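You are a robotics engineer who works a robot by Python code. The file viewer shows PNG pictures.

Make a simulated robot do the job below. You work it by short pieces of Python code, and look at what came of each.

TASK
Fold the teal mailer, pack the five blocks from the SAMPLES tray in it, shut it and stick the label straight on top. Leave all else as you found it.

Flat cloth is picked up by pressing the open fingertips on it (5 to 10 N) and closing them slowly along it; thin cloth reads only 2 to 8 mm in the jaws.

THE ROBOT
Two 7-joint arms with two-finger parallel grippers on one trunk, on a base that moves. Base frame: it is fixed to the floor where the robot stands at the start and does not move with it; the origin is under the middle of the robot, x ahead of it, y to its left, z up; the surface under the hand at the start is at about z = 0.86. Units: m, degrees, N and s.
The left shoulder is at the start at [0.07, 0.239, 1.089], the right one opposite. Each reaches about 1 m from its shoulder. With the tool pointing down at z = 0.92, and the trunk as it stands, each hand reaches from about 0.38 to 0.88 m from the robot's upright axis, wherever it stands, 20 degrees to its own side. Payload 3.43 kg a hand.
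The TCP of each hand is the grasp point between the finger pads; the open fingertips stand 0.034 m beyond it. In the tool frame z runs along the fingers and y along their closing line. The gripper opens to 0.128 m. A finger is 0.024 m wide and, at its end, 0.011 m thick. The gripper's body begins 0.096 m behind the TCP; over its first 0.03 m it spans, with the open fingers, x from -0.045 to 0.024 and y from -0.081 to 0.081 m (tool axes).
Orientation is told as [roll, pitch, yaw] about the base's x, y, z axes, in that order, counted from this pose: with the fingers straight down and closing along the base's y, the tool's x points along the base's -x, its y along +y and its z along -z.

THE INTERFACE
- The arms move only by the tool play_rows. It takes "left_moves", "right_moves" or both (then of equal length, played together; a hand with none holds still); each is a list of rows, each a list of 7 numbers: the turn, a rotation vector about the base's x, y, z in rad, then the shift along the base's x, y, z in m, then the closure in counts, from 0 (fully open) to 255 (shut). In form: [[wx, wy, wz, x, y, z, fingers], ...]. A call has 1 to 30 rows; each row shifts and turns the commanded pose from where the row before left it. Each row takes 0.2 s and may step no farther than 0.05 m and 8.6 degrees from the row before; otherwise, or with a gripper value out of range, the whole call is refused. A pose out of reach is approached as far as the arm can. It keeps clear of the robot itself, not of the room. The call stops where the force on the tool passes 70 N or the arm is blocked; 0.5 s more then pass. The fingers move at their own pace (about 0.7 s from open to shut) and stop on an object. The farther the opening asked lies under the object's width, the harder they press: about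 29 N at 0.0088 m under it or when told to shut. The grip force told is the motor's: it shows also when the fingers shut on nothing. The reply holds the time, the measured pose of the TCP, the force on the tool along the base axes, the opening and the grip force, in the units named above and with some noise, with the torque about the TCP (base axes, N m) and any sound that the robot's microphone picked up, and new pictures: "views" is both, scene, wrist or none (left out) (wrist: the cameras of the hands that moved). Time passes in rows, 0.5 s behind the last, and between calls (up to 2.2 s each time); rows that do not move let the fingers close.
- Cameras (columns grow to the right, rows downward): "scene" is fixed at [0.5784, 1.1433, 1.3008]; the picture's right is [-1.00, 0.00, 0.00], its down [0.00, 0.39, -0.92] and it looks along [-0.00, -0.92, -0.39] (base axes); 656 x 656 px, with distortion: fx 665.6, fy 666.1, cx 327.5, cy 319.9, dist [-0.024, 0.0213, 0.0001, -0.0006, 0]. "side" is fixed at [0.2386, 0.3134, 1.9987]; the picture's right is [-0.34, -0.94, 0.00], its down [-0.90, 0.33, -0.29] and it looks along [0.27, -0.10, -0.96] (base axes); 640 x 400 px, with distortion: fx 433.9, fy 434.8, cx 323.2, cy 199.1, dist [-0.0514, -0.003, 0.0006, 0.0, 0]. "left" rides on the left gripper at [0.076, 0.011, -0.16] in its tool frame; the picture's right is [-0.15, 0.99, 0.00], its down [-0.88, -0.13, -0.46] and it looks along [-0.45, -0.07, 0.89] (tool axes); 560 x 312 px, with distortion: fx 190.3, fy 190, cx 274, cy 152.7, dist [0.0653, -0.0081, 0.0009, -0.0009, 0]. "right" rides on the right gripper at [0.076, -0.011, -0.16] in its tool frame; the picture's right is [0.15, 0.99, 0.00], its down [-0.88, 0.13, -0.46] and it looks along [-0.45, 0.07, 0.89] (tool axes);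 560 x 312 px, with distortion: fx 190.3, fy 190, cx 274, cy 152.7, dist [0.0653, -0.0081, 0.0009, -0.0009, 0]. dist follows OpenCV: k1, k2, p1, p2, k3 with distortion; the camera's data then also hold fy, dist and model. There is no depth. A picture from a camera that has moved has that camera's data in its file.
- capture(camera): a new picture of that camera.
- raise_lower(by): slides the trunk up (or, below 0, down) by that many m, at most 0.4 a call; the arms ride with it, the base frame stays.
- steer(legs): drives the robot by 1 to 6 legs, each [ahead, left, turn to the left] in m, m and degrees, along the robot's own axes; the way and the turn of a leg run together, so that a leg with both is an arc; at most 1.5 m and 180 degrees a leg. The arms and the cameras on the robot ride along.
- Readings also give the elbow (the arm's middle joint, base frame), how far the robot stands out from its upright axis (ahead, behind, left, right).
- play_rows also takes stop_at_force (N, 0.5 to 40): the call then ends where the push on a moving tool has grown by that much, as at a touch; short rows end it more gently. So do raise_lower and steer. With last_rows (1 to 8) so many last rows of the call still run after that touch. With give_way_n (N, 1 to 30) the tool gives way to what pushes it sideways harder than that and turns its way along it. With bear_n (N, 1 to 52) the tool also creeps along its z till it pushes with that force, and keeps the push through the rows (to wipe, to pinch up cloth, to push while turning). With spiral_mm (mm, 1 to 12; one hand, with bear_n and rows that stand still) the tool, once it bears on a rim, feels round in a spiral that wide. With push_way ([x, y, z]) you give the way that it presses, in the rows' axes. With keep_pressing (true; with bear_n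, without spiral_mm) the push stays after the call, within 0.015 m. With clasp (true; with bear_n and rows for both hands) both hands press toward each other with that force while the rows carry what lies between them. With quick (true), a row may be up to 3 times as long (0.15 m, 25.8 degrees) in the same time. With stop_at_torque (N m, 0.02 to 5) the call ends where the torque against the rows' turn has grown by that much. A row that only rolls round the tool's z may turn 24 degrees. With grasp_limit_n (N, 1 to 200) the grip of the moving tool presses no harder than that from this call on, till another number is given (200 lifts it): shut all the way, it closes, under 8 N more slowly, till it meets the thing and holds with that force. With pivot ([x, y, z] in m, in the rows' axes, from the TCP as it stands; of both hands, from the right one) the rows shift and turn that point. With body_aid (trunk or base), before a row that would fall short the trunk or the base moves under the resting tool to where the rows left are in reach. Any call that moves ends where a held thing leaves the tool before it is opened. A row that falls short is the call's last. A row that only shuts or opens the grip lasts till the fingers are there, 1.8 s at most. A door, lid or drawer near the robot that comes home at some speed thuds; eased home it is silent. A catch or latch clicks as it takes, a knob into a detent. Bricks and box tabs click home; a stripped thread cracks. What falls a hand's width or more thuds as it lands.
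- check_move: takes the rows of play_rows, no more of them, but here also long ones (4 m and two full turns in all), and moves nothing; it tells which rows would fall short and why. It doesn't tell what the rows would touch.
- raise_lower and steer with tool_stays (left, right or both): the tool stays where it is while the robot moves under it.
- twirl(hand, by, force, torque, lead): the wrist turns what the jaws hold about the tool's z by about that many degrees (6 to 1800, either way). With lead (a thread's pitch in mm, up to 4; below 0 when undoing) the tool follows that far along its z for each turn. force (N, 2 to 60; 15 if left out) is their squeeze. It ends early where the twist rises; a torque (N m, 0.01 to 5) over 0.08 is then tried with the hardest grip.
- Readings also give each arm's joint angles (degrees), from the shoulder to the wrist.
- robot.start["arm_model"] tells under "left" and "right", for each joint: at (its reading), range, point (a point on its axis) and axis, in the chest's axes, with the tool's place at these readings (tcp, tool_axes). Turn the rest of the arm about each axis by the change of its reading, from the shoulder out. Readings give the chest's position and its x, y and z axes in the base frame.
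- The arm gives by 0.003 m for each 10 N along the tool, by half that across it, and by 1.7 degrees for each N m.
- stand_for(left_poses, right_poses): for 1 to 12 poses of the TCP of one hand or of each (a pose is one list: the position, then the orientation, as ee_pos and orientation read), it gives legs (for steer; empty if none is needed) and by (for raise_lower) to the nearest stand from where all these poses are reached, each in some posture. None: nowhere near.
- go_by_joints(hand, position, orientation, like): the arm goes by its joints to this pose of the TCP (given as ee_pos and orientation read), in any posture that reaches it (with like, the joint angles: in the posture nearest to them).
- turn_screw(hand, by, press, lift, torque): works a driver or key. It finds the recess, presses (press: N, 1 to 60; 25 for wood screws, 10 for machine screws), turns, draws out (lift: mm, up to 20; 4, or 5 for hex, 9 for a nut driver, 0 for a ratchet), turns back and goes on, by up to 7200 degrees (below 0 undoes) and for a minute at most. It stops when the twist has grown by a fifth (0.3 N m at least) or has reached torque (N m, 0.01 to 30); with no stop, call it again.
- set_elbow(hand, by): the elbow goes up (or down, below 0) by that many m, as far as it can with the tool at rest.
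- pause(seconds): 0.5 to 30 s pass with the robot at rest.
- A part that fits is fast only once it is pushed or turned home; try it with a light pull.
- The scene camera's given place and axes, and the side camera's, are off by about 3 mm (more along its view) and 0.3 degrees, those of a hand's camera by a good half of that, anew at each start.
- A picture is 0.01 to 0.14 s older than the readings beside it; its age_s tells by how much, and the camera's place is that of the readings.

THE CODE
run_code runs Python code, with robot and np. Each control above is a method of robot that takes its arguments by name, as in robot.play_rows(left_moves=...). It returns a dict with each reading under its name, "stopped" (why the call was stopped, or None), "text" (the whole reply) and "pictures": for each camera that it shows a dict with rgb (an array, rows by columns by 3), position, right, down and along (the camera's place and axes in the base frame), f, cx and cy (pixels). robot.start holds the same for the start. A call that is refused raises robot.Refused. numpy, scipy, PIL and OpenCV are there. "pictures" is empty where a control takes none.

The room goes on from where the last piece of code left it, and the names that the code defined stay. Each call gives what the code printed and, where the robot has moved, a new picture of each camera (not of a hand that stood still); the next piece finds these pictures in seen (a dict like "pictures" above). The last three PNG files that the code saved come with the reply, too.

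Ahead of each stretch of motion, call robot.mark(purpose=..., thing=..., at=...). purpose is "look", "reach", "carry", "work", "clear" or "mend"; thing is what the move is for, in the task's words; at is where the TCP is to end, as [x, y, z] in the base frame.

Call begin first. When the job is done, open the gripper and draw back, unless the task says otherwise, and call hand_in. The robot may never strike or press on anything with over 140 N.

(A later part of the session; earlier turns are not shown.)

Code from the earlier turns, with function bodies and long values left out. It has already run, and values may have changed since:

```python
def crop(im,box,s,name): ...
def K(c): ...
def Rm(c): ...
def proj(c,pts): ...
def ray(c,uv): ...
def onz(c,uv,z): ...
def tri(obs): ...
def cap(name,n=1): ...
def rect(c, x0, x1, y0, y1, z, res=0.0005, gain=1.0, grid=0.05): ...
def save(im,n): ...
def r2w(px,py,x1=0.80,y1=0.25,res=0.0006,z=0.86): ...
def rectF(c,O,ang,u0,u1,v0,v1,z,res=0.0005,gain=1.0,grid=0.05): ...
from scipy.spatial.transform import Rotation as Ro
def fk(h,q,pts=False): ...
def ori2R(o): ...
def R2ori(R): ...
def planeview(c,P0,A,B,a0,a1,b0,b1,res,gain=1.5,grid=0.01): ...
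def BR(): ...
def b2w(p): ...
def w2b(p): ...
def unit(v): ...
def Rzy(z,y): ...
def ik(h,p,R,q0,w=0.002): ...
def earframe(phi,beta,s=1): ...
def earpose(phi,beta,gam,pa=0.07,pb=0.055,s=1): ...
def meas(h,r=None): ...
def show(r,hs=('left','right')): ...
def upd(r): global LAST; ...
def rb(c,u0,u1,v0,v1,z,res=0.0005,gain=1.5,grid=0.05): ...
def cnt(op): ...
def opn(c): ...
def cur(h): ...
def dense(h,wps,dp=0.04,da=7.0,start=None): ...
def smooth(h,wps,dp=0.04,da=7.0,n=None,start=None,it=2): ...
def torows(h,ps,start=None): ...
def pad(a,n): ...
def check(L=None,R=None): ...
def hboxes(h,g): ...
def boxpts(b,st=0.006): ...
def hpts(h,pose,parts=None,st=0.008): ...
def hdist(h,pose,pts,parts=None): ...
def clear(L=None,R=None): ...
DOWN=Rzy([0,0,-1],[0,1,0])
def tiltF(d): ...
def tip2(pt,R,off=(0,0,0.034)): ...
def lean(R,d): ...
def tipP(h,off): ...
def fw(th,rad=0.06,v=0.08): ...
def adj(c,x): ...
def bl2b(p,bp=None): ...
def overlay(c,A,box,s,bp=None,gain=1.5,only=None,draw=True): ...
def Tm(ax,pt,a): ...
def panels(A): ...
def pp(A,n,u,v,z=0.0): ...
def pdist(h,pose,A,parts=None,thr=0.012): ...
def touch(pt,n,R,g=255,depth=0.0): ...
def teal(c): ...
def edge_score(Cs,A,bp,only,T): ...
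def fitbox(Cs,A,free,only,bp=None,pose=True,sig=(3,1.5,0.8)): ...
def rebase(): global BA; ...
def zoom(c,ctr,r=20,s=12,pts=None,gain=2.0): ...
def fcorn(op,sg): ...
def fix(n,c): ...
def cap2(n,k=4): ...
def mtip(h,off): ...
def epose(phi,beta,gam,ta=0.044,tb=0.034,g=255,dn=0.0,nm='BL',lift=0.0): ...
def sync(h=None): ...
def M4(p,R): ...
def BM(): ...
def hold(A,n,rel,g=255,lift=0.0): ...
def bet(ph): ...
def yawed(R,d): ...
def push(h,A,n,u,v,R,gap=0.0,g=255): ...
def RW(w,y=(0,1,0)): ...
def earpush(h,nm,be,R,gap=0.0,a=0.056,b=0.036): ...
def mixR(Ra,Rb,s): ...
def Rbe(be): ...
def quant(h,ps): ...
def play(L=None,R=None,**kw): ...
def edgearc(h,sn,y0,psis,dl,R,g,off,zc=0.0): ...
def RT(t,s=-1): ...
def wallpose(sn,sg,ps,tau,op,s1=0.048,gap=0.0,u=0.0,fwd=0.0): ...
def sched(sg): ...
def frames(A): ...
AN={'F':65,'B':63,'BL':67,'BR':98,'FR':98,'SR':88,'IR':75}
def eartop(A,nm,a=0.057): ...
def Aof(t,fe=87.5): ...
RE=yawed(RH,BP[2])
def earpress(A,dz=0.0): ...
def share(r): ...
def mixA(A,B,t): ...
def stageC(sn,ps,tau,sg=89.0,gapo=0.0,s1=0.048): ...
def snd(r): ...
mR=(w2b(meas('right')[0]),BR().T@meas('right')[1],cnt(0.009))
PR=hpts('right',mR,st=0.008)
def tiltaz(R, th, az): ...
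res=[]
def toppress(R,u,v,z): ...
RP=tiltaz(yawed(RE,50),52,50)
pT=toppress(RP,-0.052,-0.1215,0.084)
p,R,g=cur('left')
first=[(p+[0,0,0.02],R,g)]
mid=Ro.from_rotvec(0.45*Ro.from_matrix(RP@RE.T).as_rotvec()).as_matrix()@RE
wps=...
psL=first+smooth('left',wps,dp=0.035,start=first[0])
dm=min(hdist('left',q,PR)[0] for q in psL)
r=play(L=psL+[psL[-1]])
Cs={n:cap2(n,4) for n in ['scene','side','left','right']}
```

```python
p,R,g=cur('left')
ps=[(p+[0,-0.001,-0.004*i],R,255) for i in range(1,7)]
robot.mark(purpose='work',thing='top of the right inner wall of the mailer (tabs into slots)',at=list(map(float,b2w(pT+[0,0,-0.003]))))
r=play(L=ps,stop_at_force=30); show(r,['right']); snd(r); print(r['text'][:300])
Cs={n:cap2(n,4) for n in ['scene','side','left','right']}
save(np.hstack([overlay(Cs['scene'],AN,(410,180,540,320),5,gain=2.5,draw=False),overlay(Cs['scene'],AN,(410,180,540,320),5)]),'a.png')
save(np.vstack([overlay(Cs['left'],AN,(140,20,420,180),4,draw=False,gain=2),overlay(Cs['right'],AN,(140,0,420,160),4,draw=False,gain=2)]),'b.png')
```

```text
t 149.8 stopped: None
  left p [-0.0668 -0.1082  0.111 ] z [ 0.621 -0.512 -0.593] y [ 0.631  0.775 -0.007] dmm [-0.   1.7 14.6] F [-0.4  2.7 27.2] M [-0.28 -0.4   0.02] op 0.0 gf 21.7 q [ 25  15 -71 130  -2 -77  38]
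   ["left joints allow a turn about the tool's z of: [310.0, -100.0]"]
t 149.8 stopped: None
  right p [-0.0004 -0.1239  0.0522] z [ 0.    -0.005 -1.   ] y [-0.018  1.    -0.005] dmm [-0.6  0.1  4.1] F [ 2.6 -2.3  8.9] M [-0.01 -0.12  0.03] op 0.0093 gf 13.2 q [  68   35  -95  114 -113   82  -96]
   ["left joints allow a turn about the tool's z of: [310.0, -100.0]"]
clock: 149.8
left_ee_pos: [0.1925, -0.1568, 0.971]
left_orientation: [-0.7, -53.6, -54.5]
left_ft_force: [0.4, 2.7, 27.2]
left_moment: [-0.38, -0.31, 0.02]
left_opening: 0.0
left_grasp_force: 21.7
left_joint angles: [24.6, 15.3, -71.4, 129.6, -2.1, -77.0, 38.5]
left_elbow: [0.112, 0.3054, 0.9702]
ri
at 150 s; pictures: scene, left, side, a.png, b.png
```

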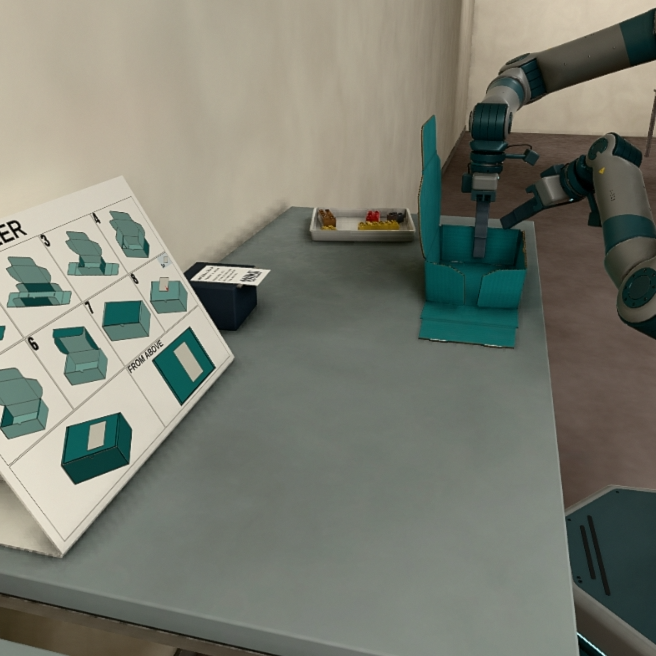

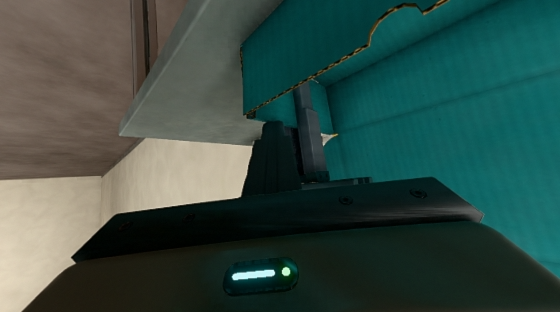

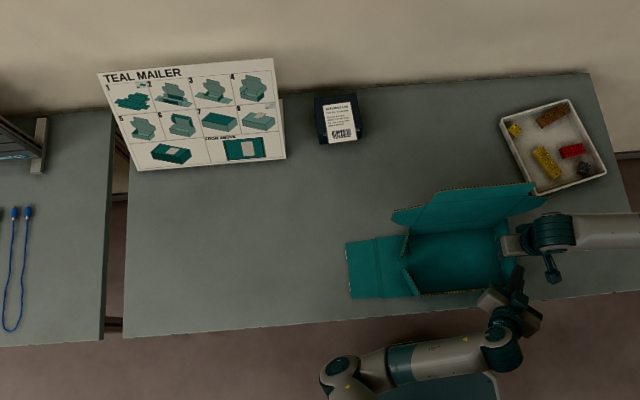

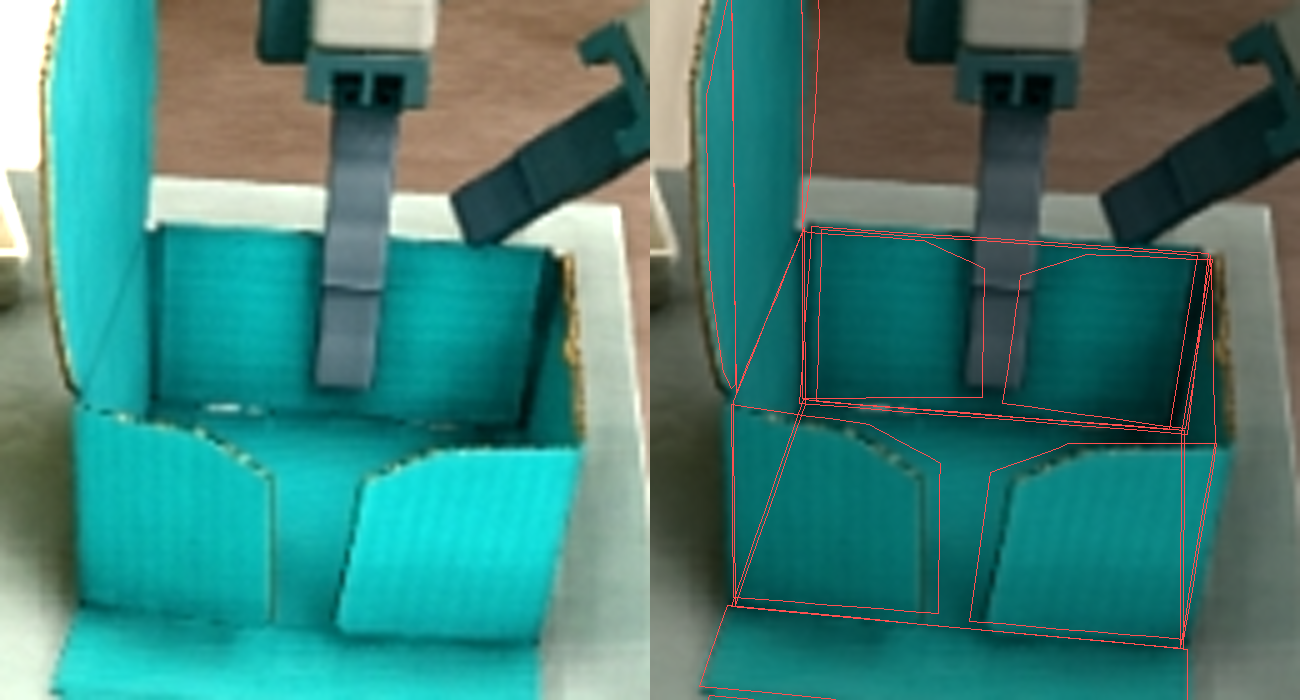

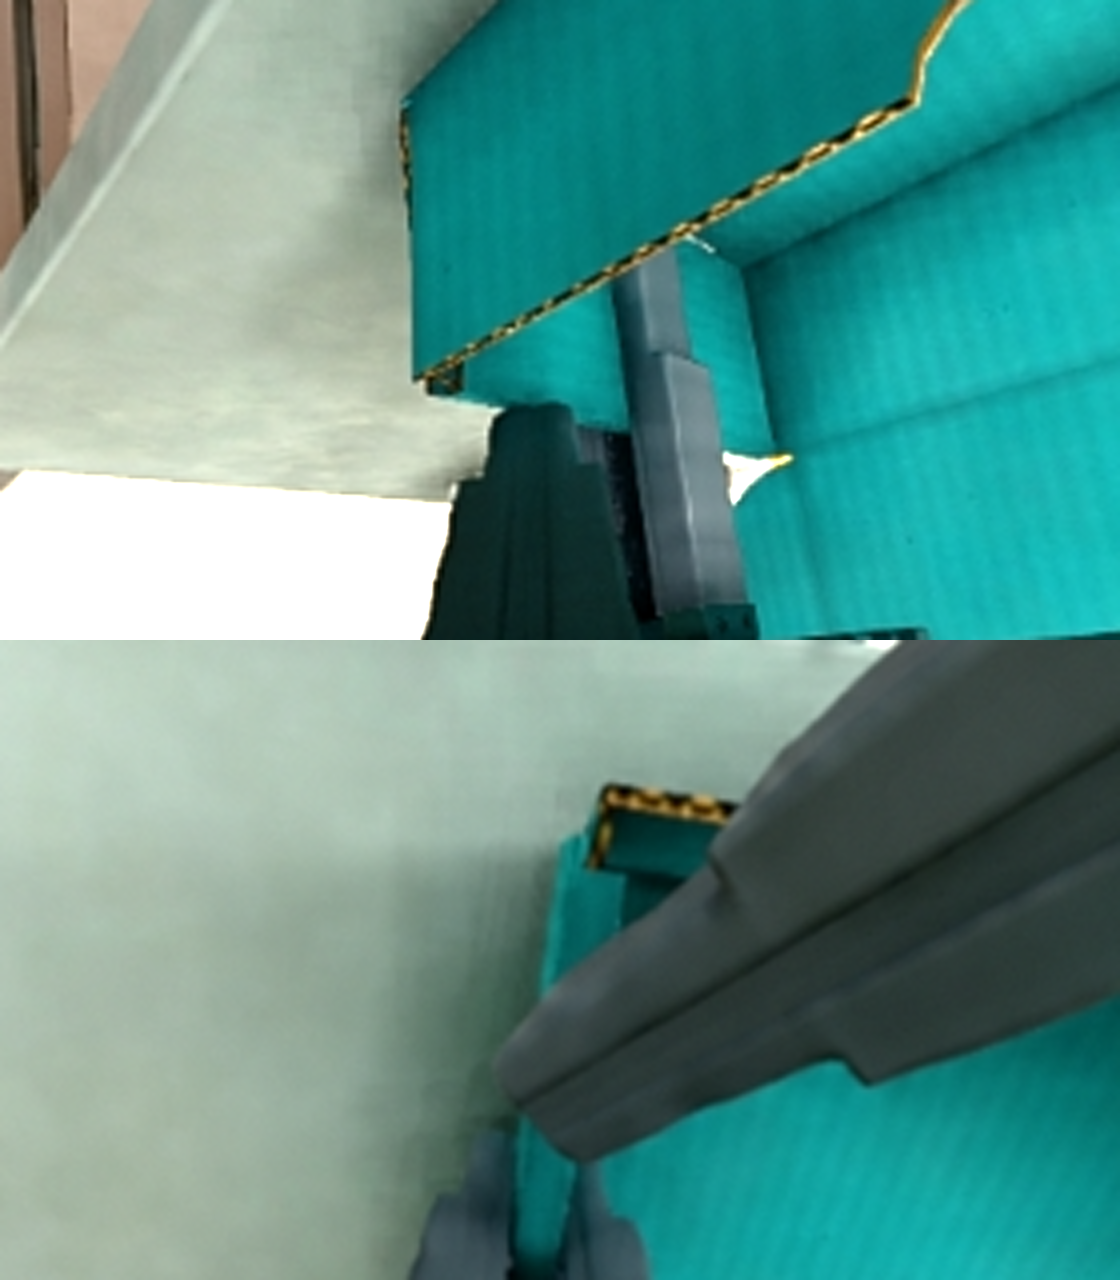

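```python
print(r['text'][300:])
c=cap2('scene',30); cl=cap2('left',20); cs=cap2('side',30)
a=overlay(c,AN,(436,245,522,275),14,gain=3.5,draw=False)
b=overlay(cl,AN,(296,66,339,96),28,gain=2.5,draw=False)
save(np.vstack([a,b]),'a.png')
save(overlay(cs,AN,(480,215,530,295),12,gain=3.5,draw=False),'b.png')
for z in (0.003,0.0045):
    print(z,[proj(cl,b2w(bl2b(np.array([[u,-0.1175,z]]))))[0].round(1) for u in (0.027,0.055,0.073)])
```

```text
ght_ee_pos: [0.2521, -0.1901, 0.9122]
right_orientation: [-0.3, 0.0, -14.9]
right_ft_force: [1.9, -2.9, 8.9]
right_moment: [-0.04, -0.11, 0.03]
right_opening: 0.0093
right_grasp_force: 13.2
right_joint angles: [68.4, 34.7, -94.9, 113.5, -113.4, 82.0, -95.7]
right_elbow: [0.1068, -0.4856, 1.2107]
left joints allow a turn about the tool's z of: [310.0, -100.0]
trunk travel left (down, up): [-0.829, 0.111]
robot x, y, heading: [-0.2041, 0.0437, -12.1]
stands out: [0.54, 0.299, 0.403, 0.526]
chest position: [-0.2015, 0.0434, 1.3505]
chest axes: [[0.9784, -0.2065, -0.0009], [0.2065, 0.9785, -0.0002], [0.0009, 0.0, 1.0]]
0.003 [array([305.6,  76.4]), array([316.4,  82.4]), array([322.7,  85.8])]
0.0045 [array([305.7,  77.4]), array([316.6,  83.3]), array([322.8,  86.7])]
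at 150 s; pictures: a.png, b.png
```

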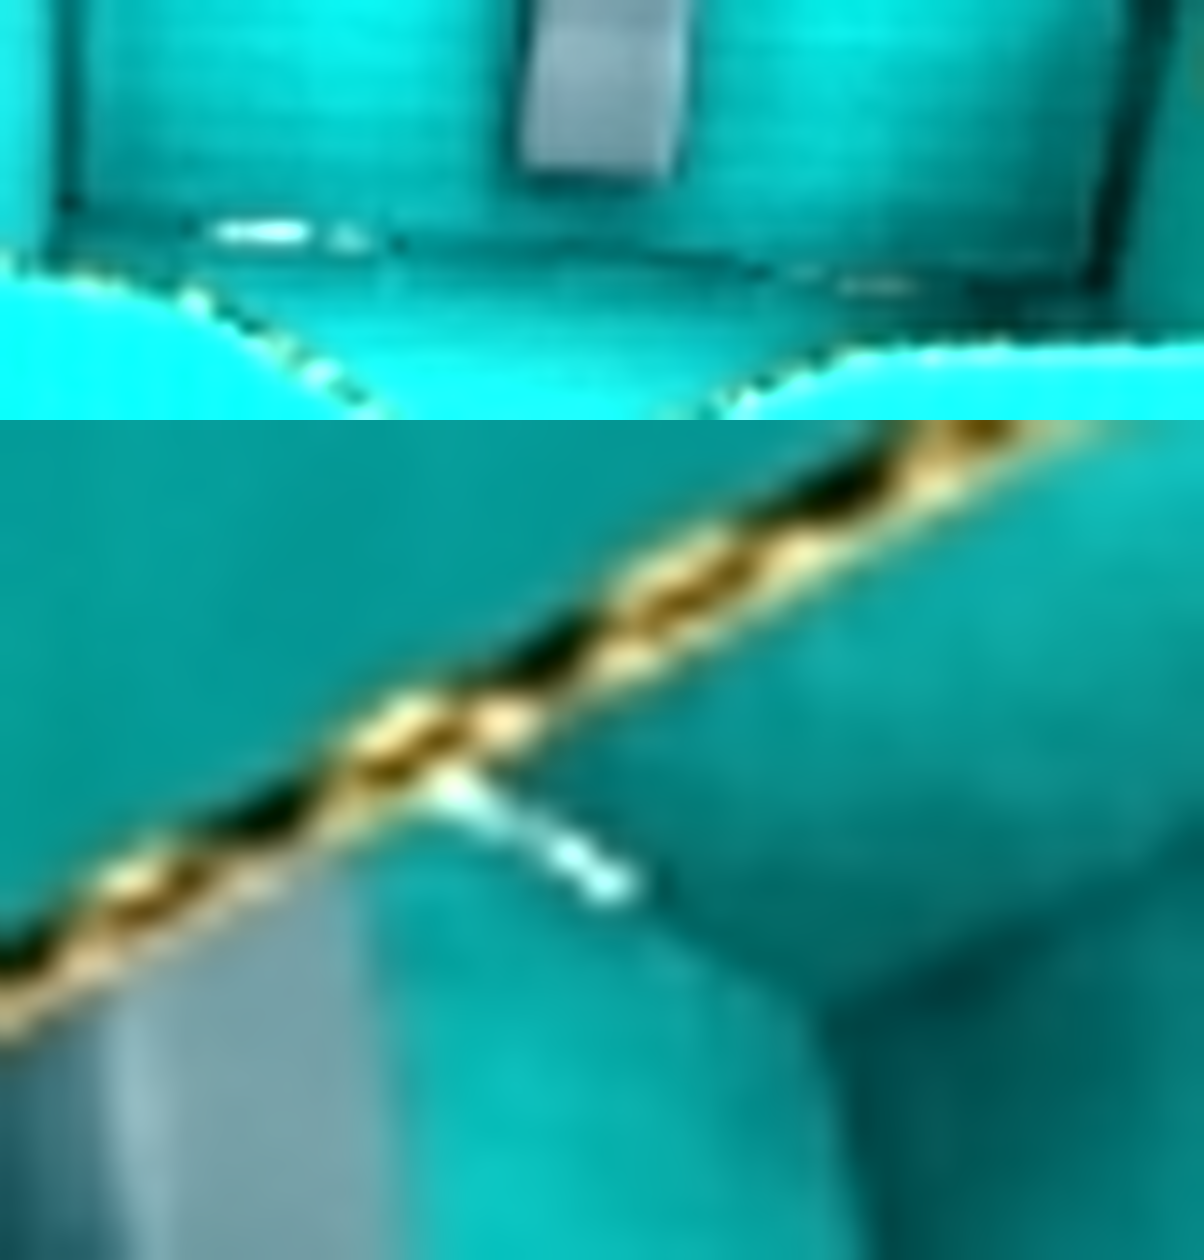

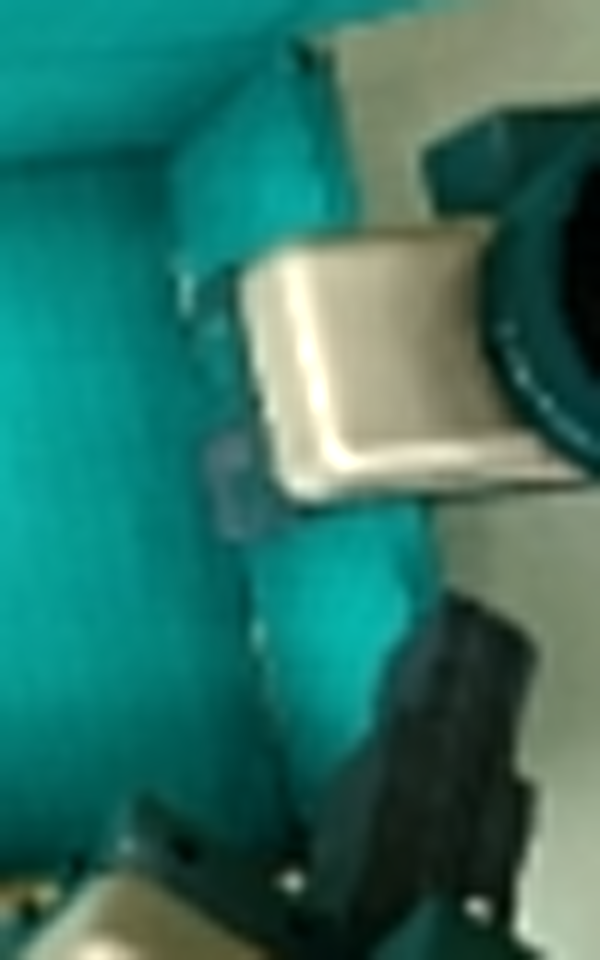

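```python
p,R,g=cur('left'); q,S,gq=cur('right')
psL=[(p+[0,0,-0.007*i/4],R,255) for i in range(0,5)]; psL+=[psL[-1]]*2
psR=[(q+[0,0,-0.003*i/4],S,255) for i in range(0,5)]; psR+=[psR[-1]]*2
r=play(L=psL,R=psR,grasp_limit_n=7); snd(r); print(r['left_mean force'],r['right_mean force'])
c=cap2('scene',30); cl=cap2('left',20)
a=overlay(c,AN,(436,245,522,275),14,gain=3.5,draw=False)
b=overlay(cl,AN,(296,66,339,96),28,gain=2.5,draw=False)
save(np.vstack([a,b]),'a.png')
```

```text
t 151.5 stopped: None
  left p [-0.0668 -0.1072  0.1094] z [ 0.628 -0.52  -0.579] y [ 0.632  0.775 -0.009] dmm [-0.   2.7 20. ] F [-3.3  5.7 40.6] M [-0.43 -0.52  0.07] op 0.0 gf 22.7 q [ 24  16 -71 129  -3 -76  39]
  right p [-0.0007 -0.123   0.0485] z [ 0.004 -0.005 -1.   ] y [-0.019  1.    -0.005] dmm [-0.9  1.   3.4] F [ 0.8 -4.8 10.7] M [-0.    0.05  0.06] op 0.0096 gf 6.8 q [  68   35  -95  113 -114   82  -96]
   ["left joints allow a turn about the tool's z of: [310.0, -100.0]", "right joints allow a turn about the tool's z of: [290.0, -80.0]"]
[-0.94, 6.92, 39.84] [0.01, -4.24, 9.63]
at 152 s; pictures: scene, right, side, a.png
```

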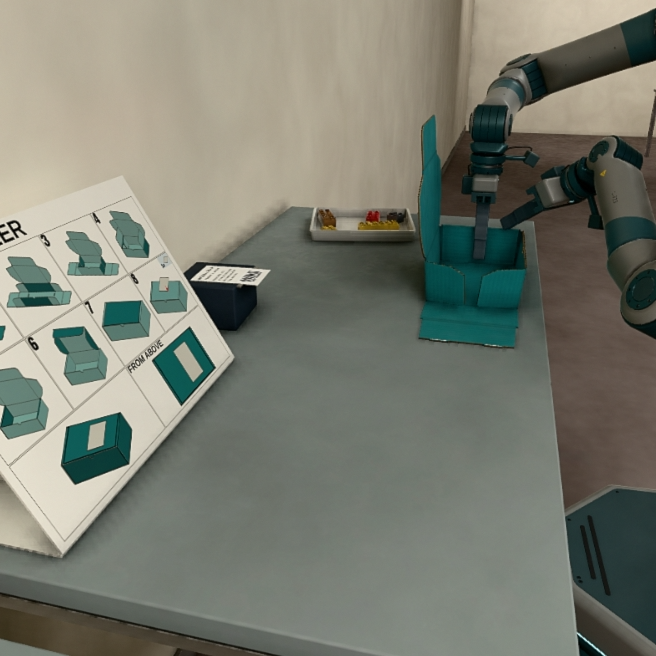

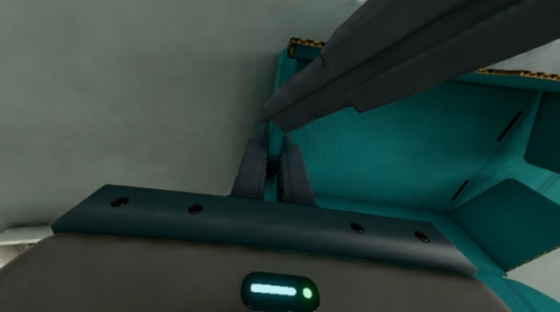

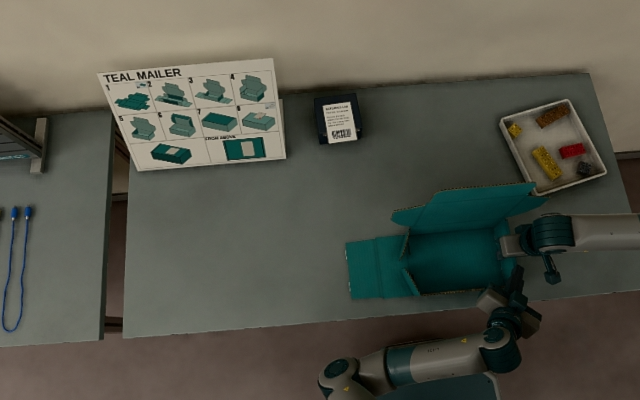

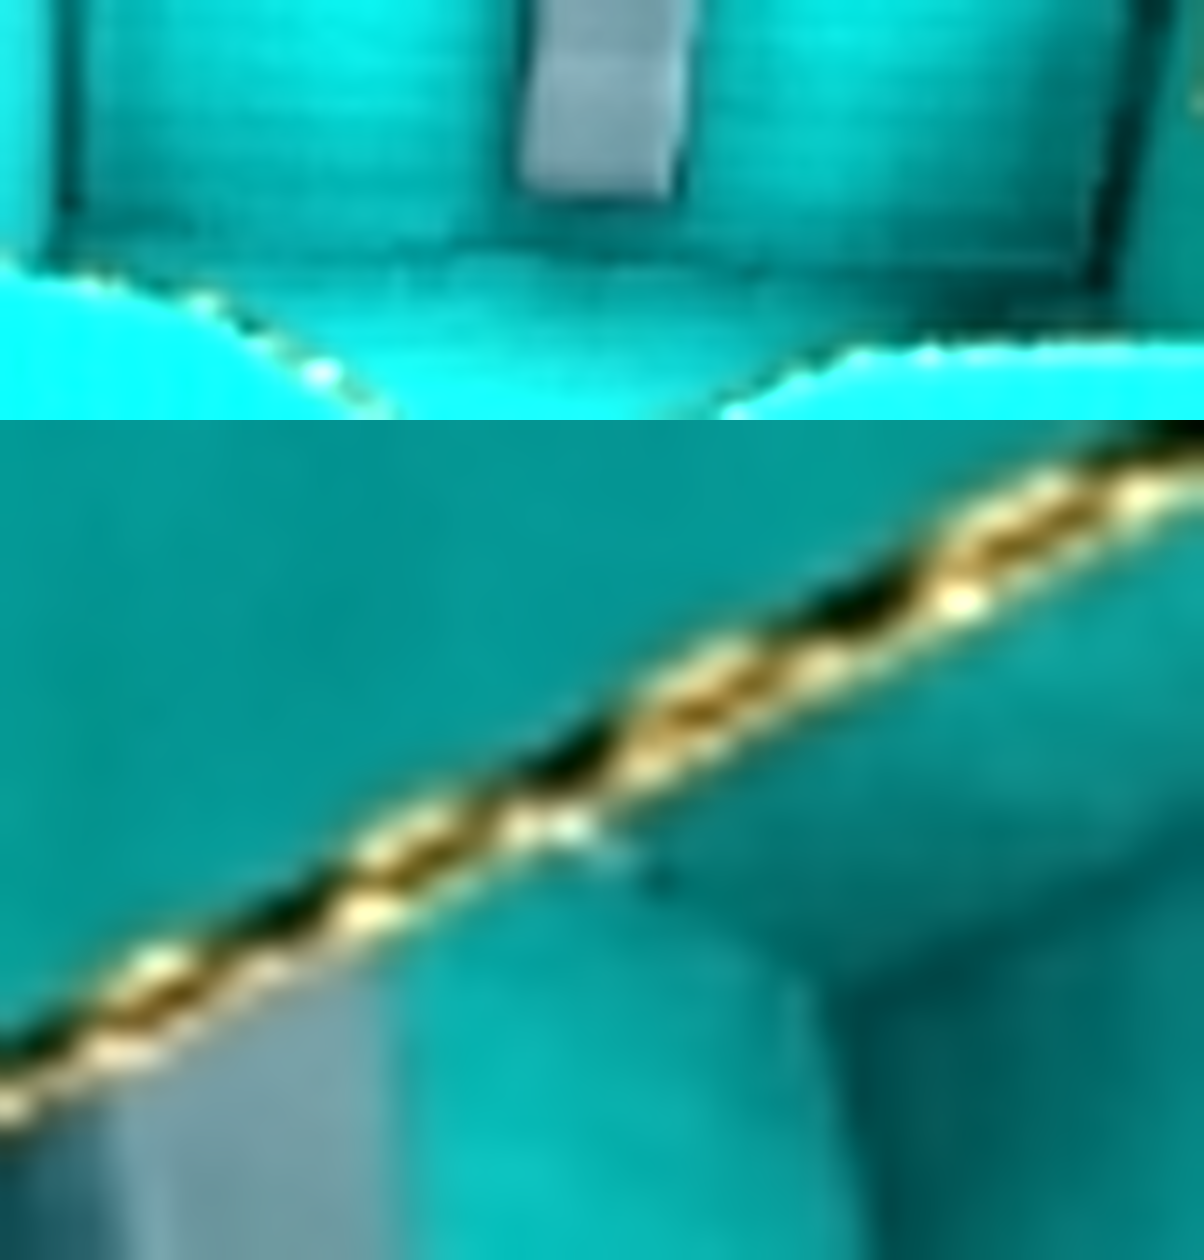

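```python
p,R,g=cur('left')
psL=[(p+[0,0,0.027*i/3],R,255) for i in range(1,4)]; psL+=[psL[-1]]
robot.mark(purpose='clear',thing='top of the right inner wall of the mailer',at=list(map(float,b2w(psL[-1][0]))))
r=play(L=psL,grasp_limit_n=200); snd(r); show(r,['right'])
c=cap2('scene',30); cl=cap2('left',20)
a=overlay(c,AN,(436,245,522,275),14,gain=3.5,draw=False)
b=overlay(cl,AN,(296,62,339,92),28,gain=2.5,draw=False)
save(np.vstack([a,b]),'a.png')
```

```text
t 152.8 stopped: None
  left p [-0.0654 -0.1097  0.1179] z [ 0.608 -0.501 -0.616] y [ 0.632  0.775 -0.006] dmm [1.3 0.2 1.5] F [ 0.4  0.3 -0.2] M [-0.03  0.03  0.01] op 0.0 gf 22.1 q [ 26  14 -71 130   0 -81  38]
   ["left joints allow a turn about the tool's z of: [310.0, -100.0]"]
t 152.8 stopped: None
  right p [ 0.001  -0.1243  0.0474] z [ 0.002 -0.003 -1.   ] y [-0.019  1.    -0.003] dmm [ 0.8 -0.4  2.3] F [-1.7 -0.6  7.2] M [ 0.03 -0.02  0.08] op 0.0094 gf 6.4 q [  68   35  -95  114 -114   82  -96]
   ["left joints allow a turn about the tool's z of: [310.0, -100.0]"]
at 153 s; pictures: scene, left, side, a.png
```

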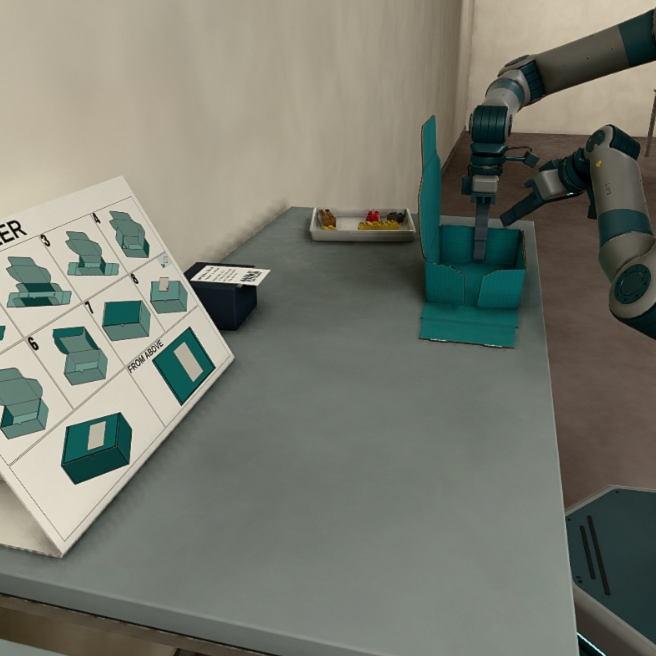

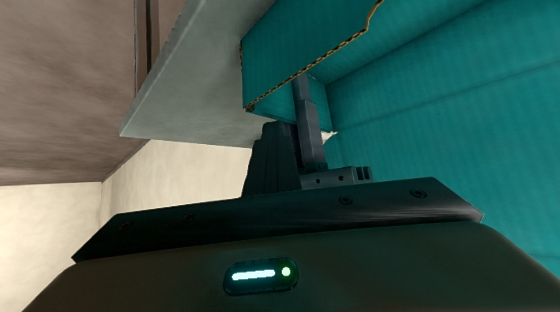

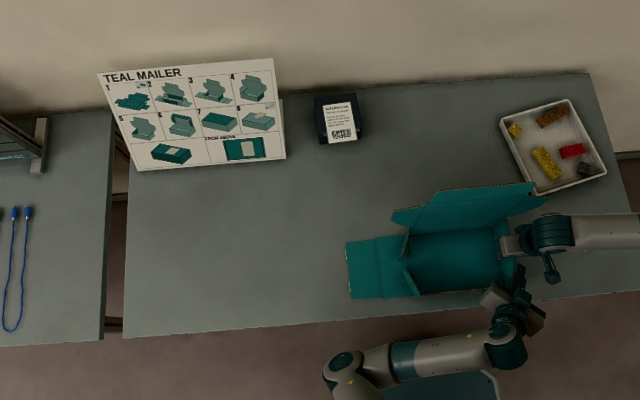

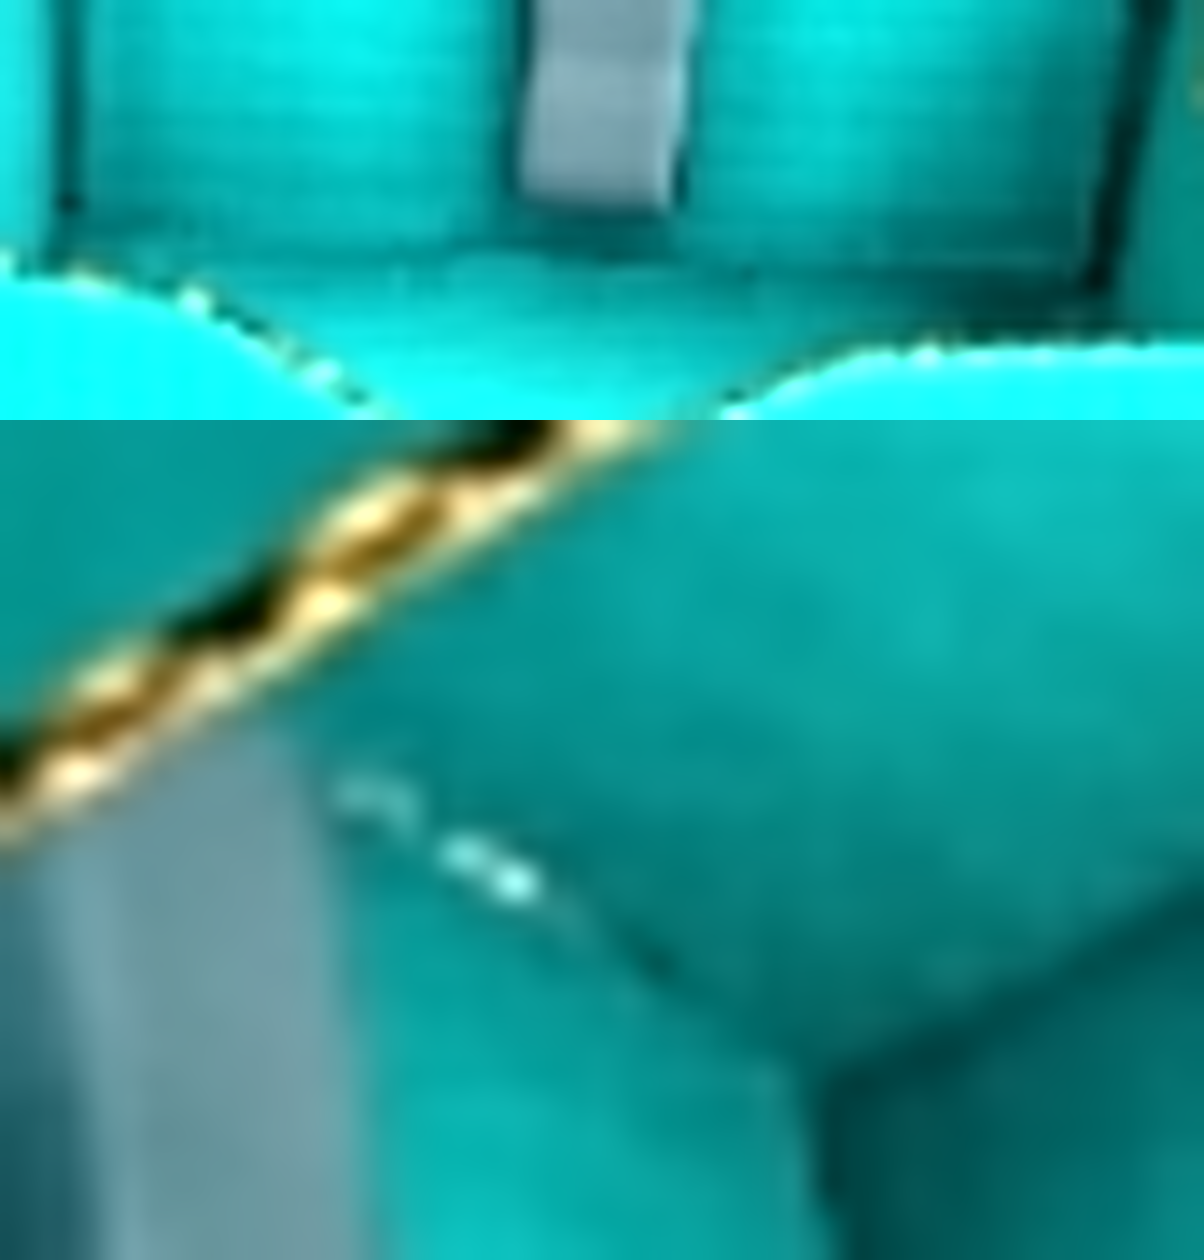

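```python
q,S,gq=cur('right')
psR=[(q+[0,0.0,0.002],S,cnt(0.018))]*4
robot.mark(purpose='work',thing='right inner wall of the mailer (check that the tabs hold)',at=list(map(float,b2w(psR[-1][0]))))
r=play(R=psR,grasp_limit_n=200); snd(r); print(r['right_mean force'])
c=cap2('scene',30); cl=cap2('left',20); cr=cap2('right',8)
a=overlay(c,AN,(436,245,522,275),14,gain=3.5,draw=False)
b=overlay(cl,AN,(296,62,339,92),28,gain=2.5,draw=False)
save(np.vstack([a,b]),'a.png')
save(overlay(cr,AN,(220,20,340,200),6,gain=3,draw=False),'b.png')
```

```text
t 153.6 stopped: None
  right p [ 0.0006 -0.1235  0.0456] z [ 0.    -0.003 -1.   ] y [-0.019  1.    -0.003] dmm [ 0.4  0.4 -1.5] F [-0.3  0.1 -0.2] M [-0.02  0.02 -0.01] op 0.0185 gf 0.1 q [  68   35  -95  114 -114   82  -95]
   ["right joints allow a turn about the tool's z of: [290.0, -80.0]"]
[0.11, -0.03, 0.02]
at 154 s; pictures: scene, right, side, a.png, b.png
```

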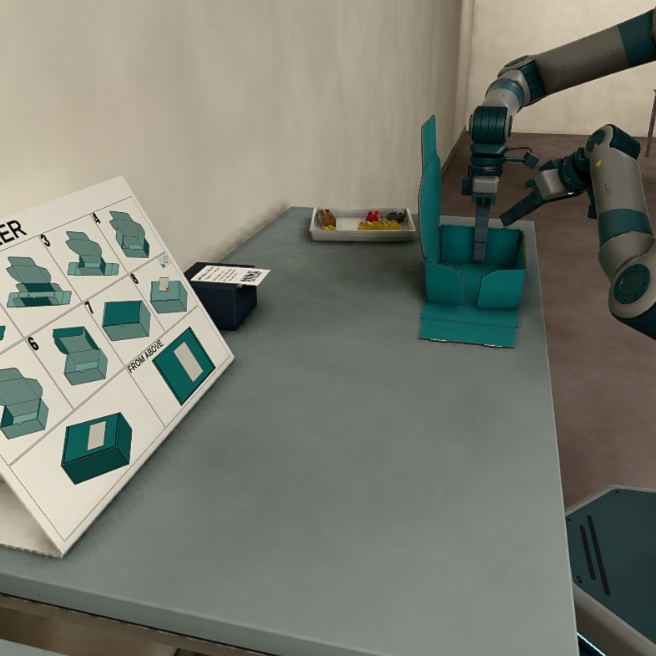

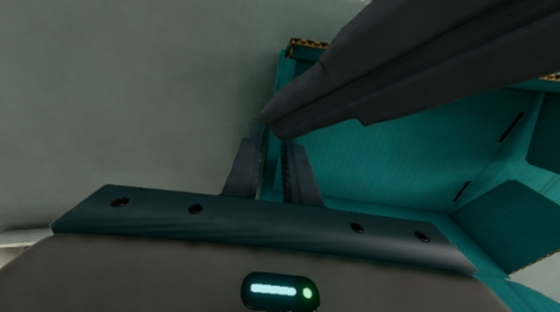

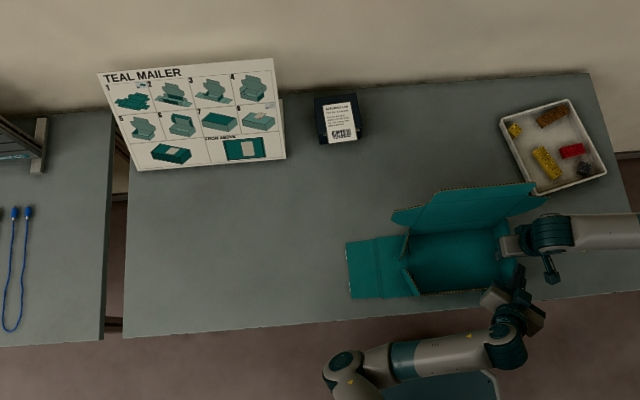

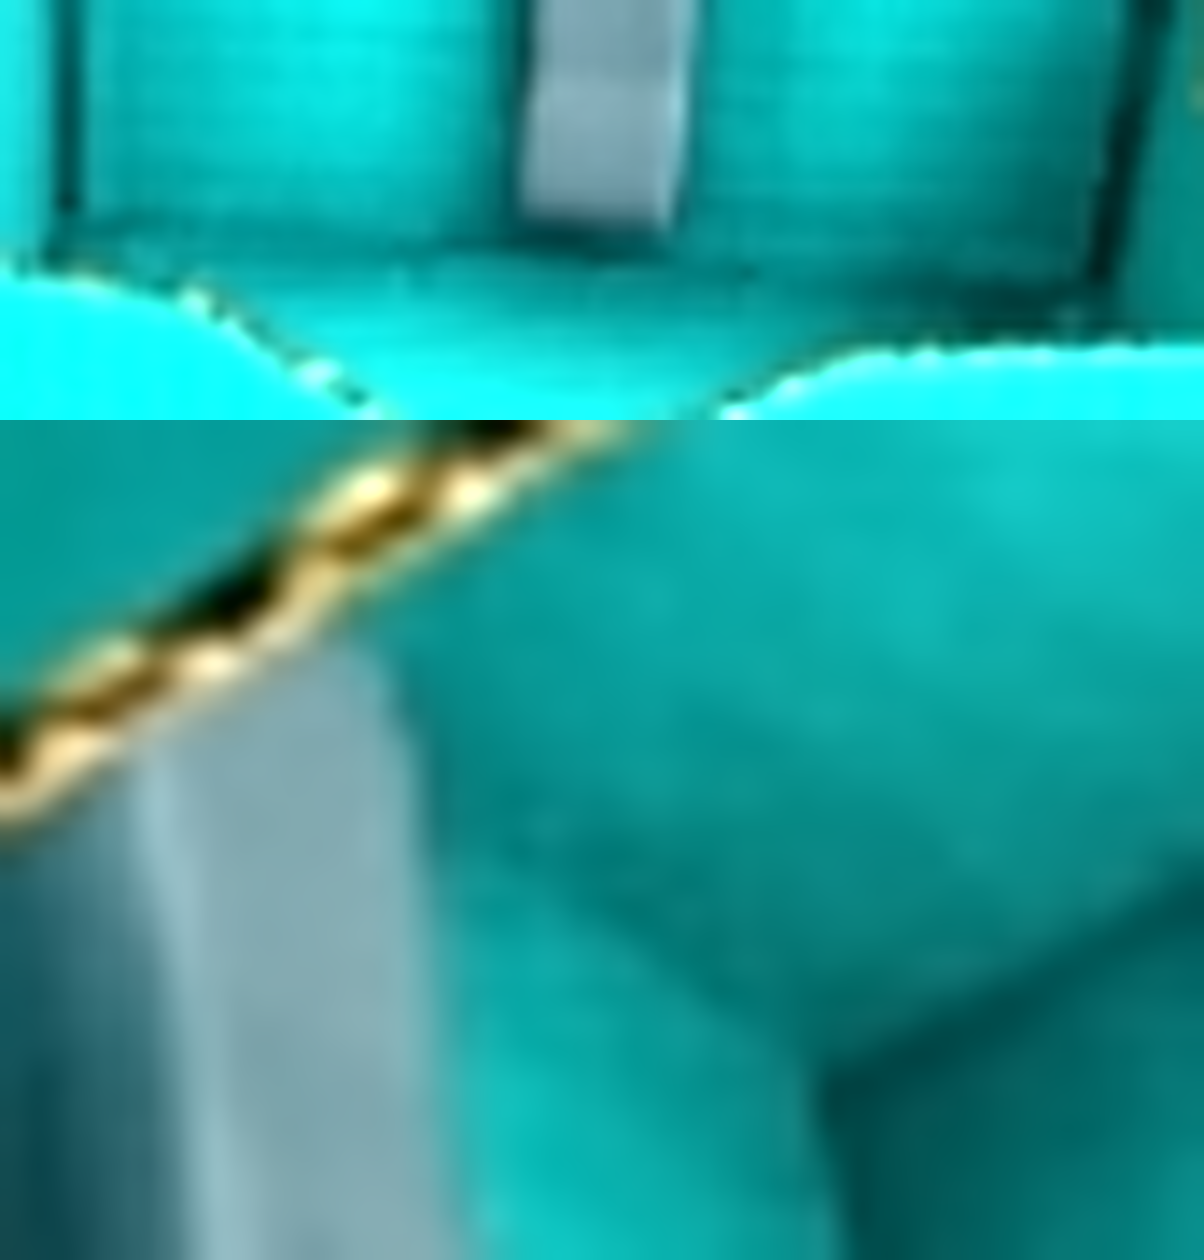

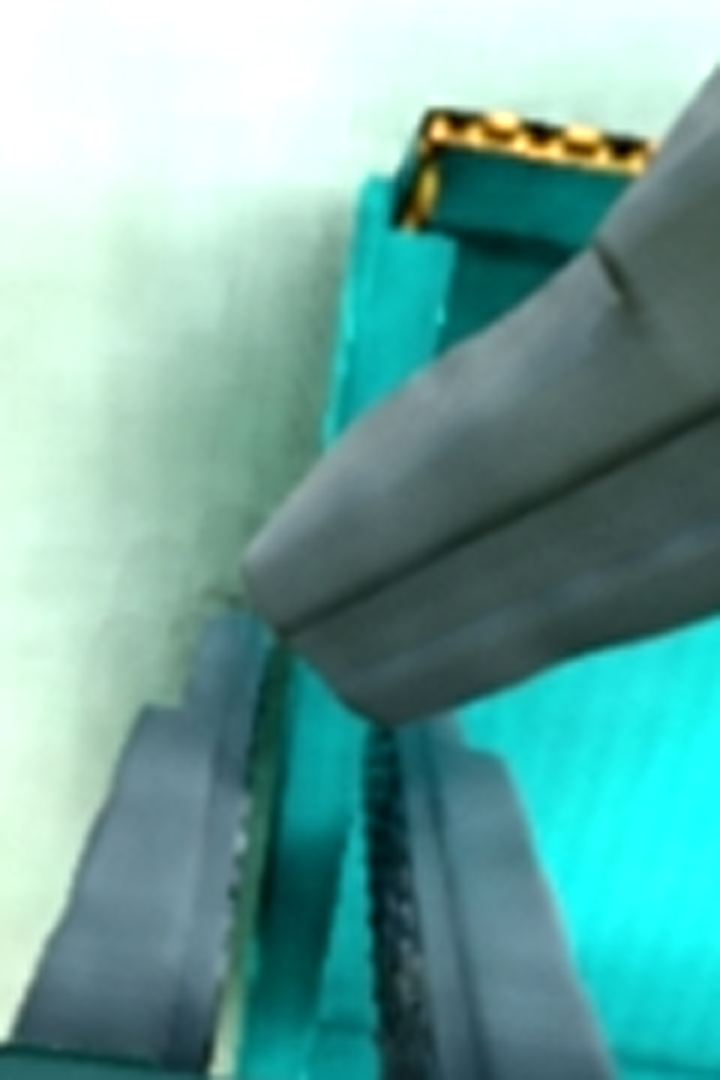

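```python
cr=cap2('right',20); cs=cap2('side',30); c=cap2('scene',20)
a=rb(cr,-0.09,0.09,0.09,0.16,0.003,res=0.0002,gain=3,grid=0.01)
b=rb(cs,-0.09,0.09,0.09,0.16,0.003,res=0.0002,gain=3,grid=0.01)
print(a.shape); save(np.hstack([a,b]) if a.shape[0]>a.shape[1] else np.vstack([a,b]),'a.png')
save(overlay(cr,AN,(430,90,560,230),8,gain=3,draw=False),'b.png')
```

```text
(900, 350, 3)
at 154 s; pictures: a.png, b.png
```

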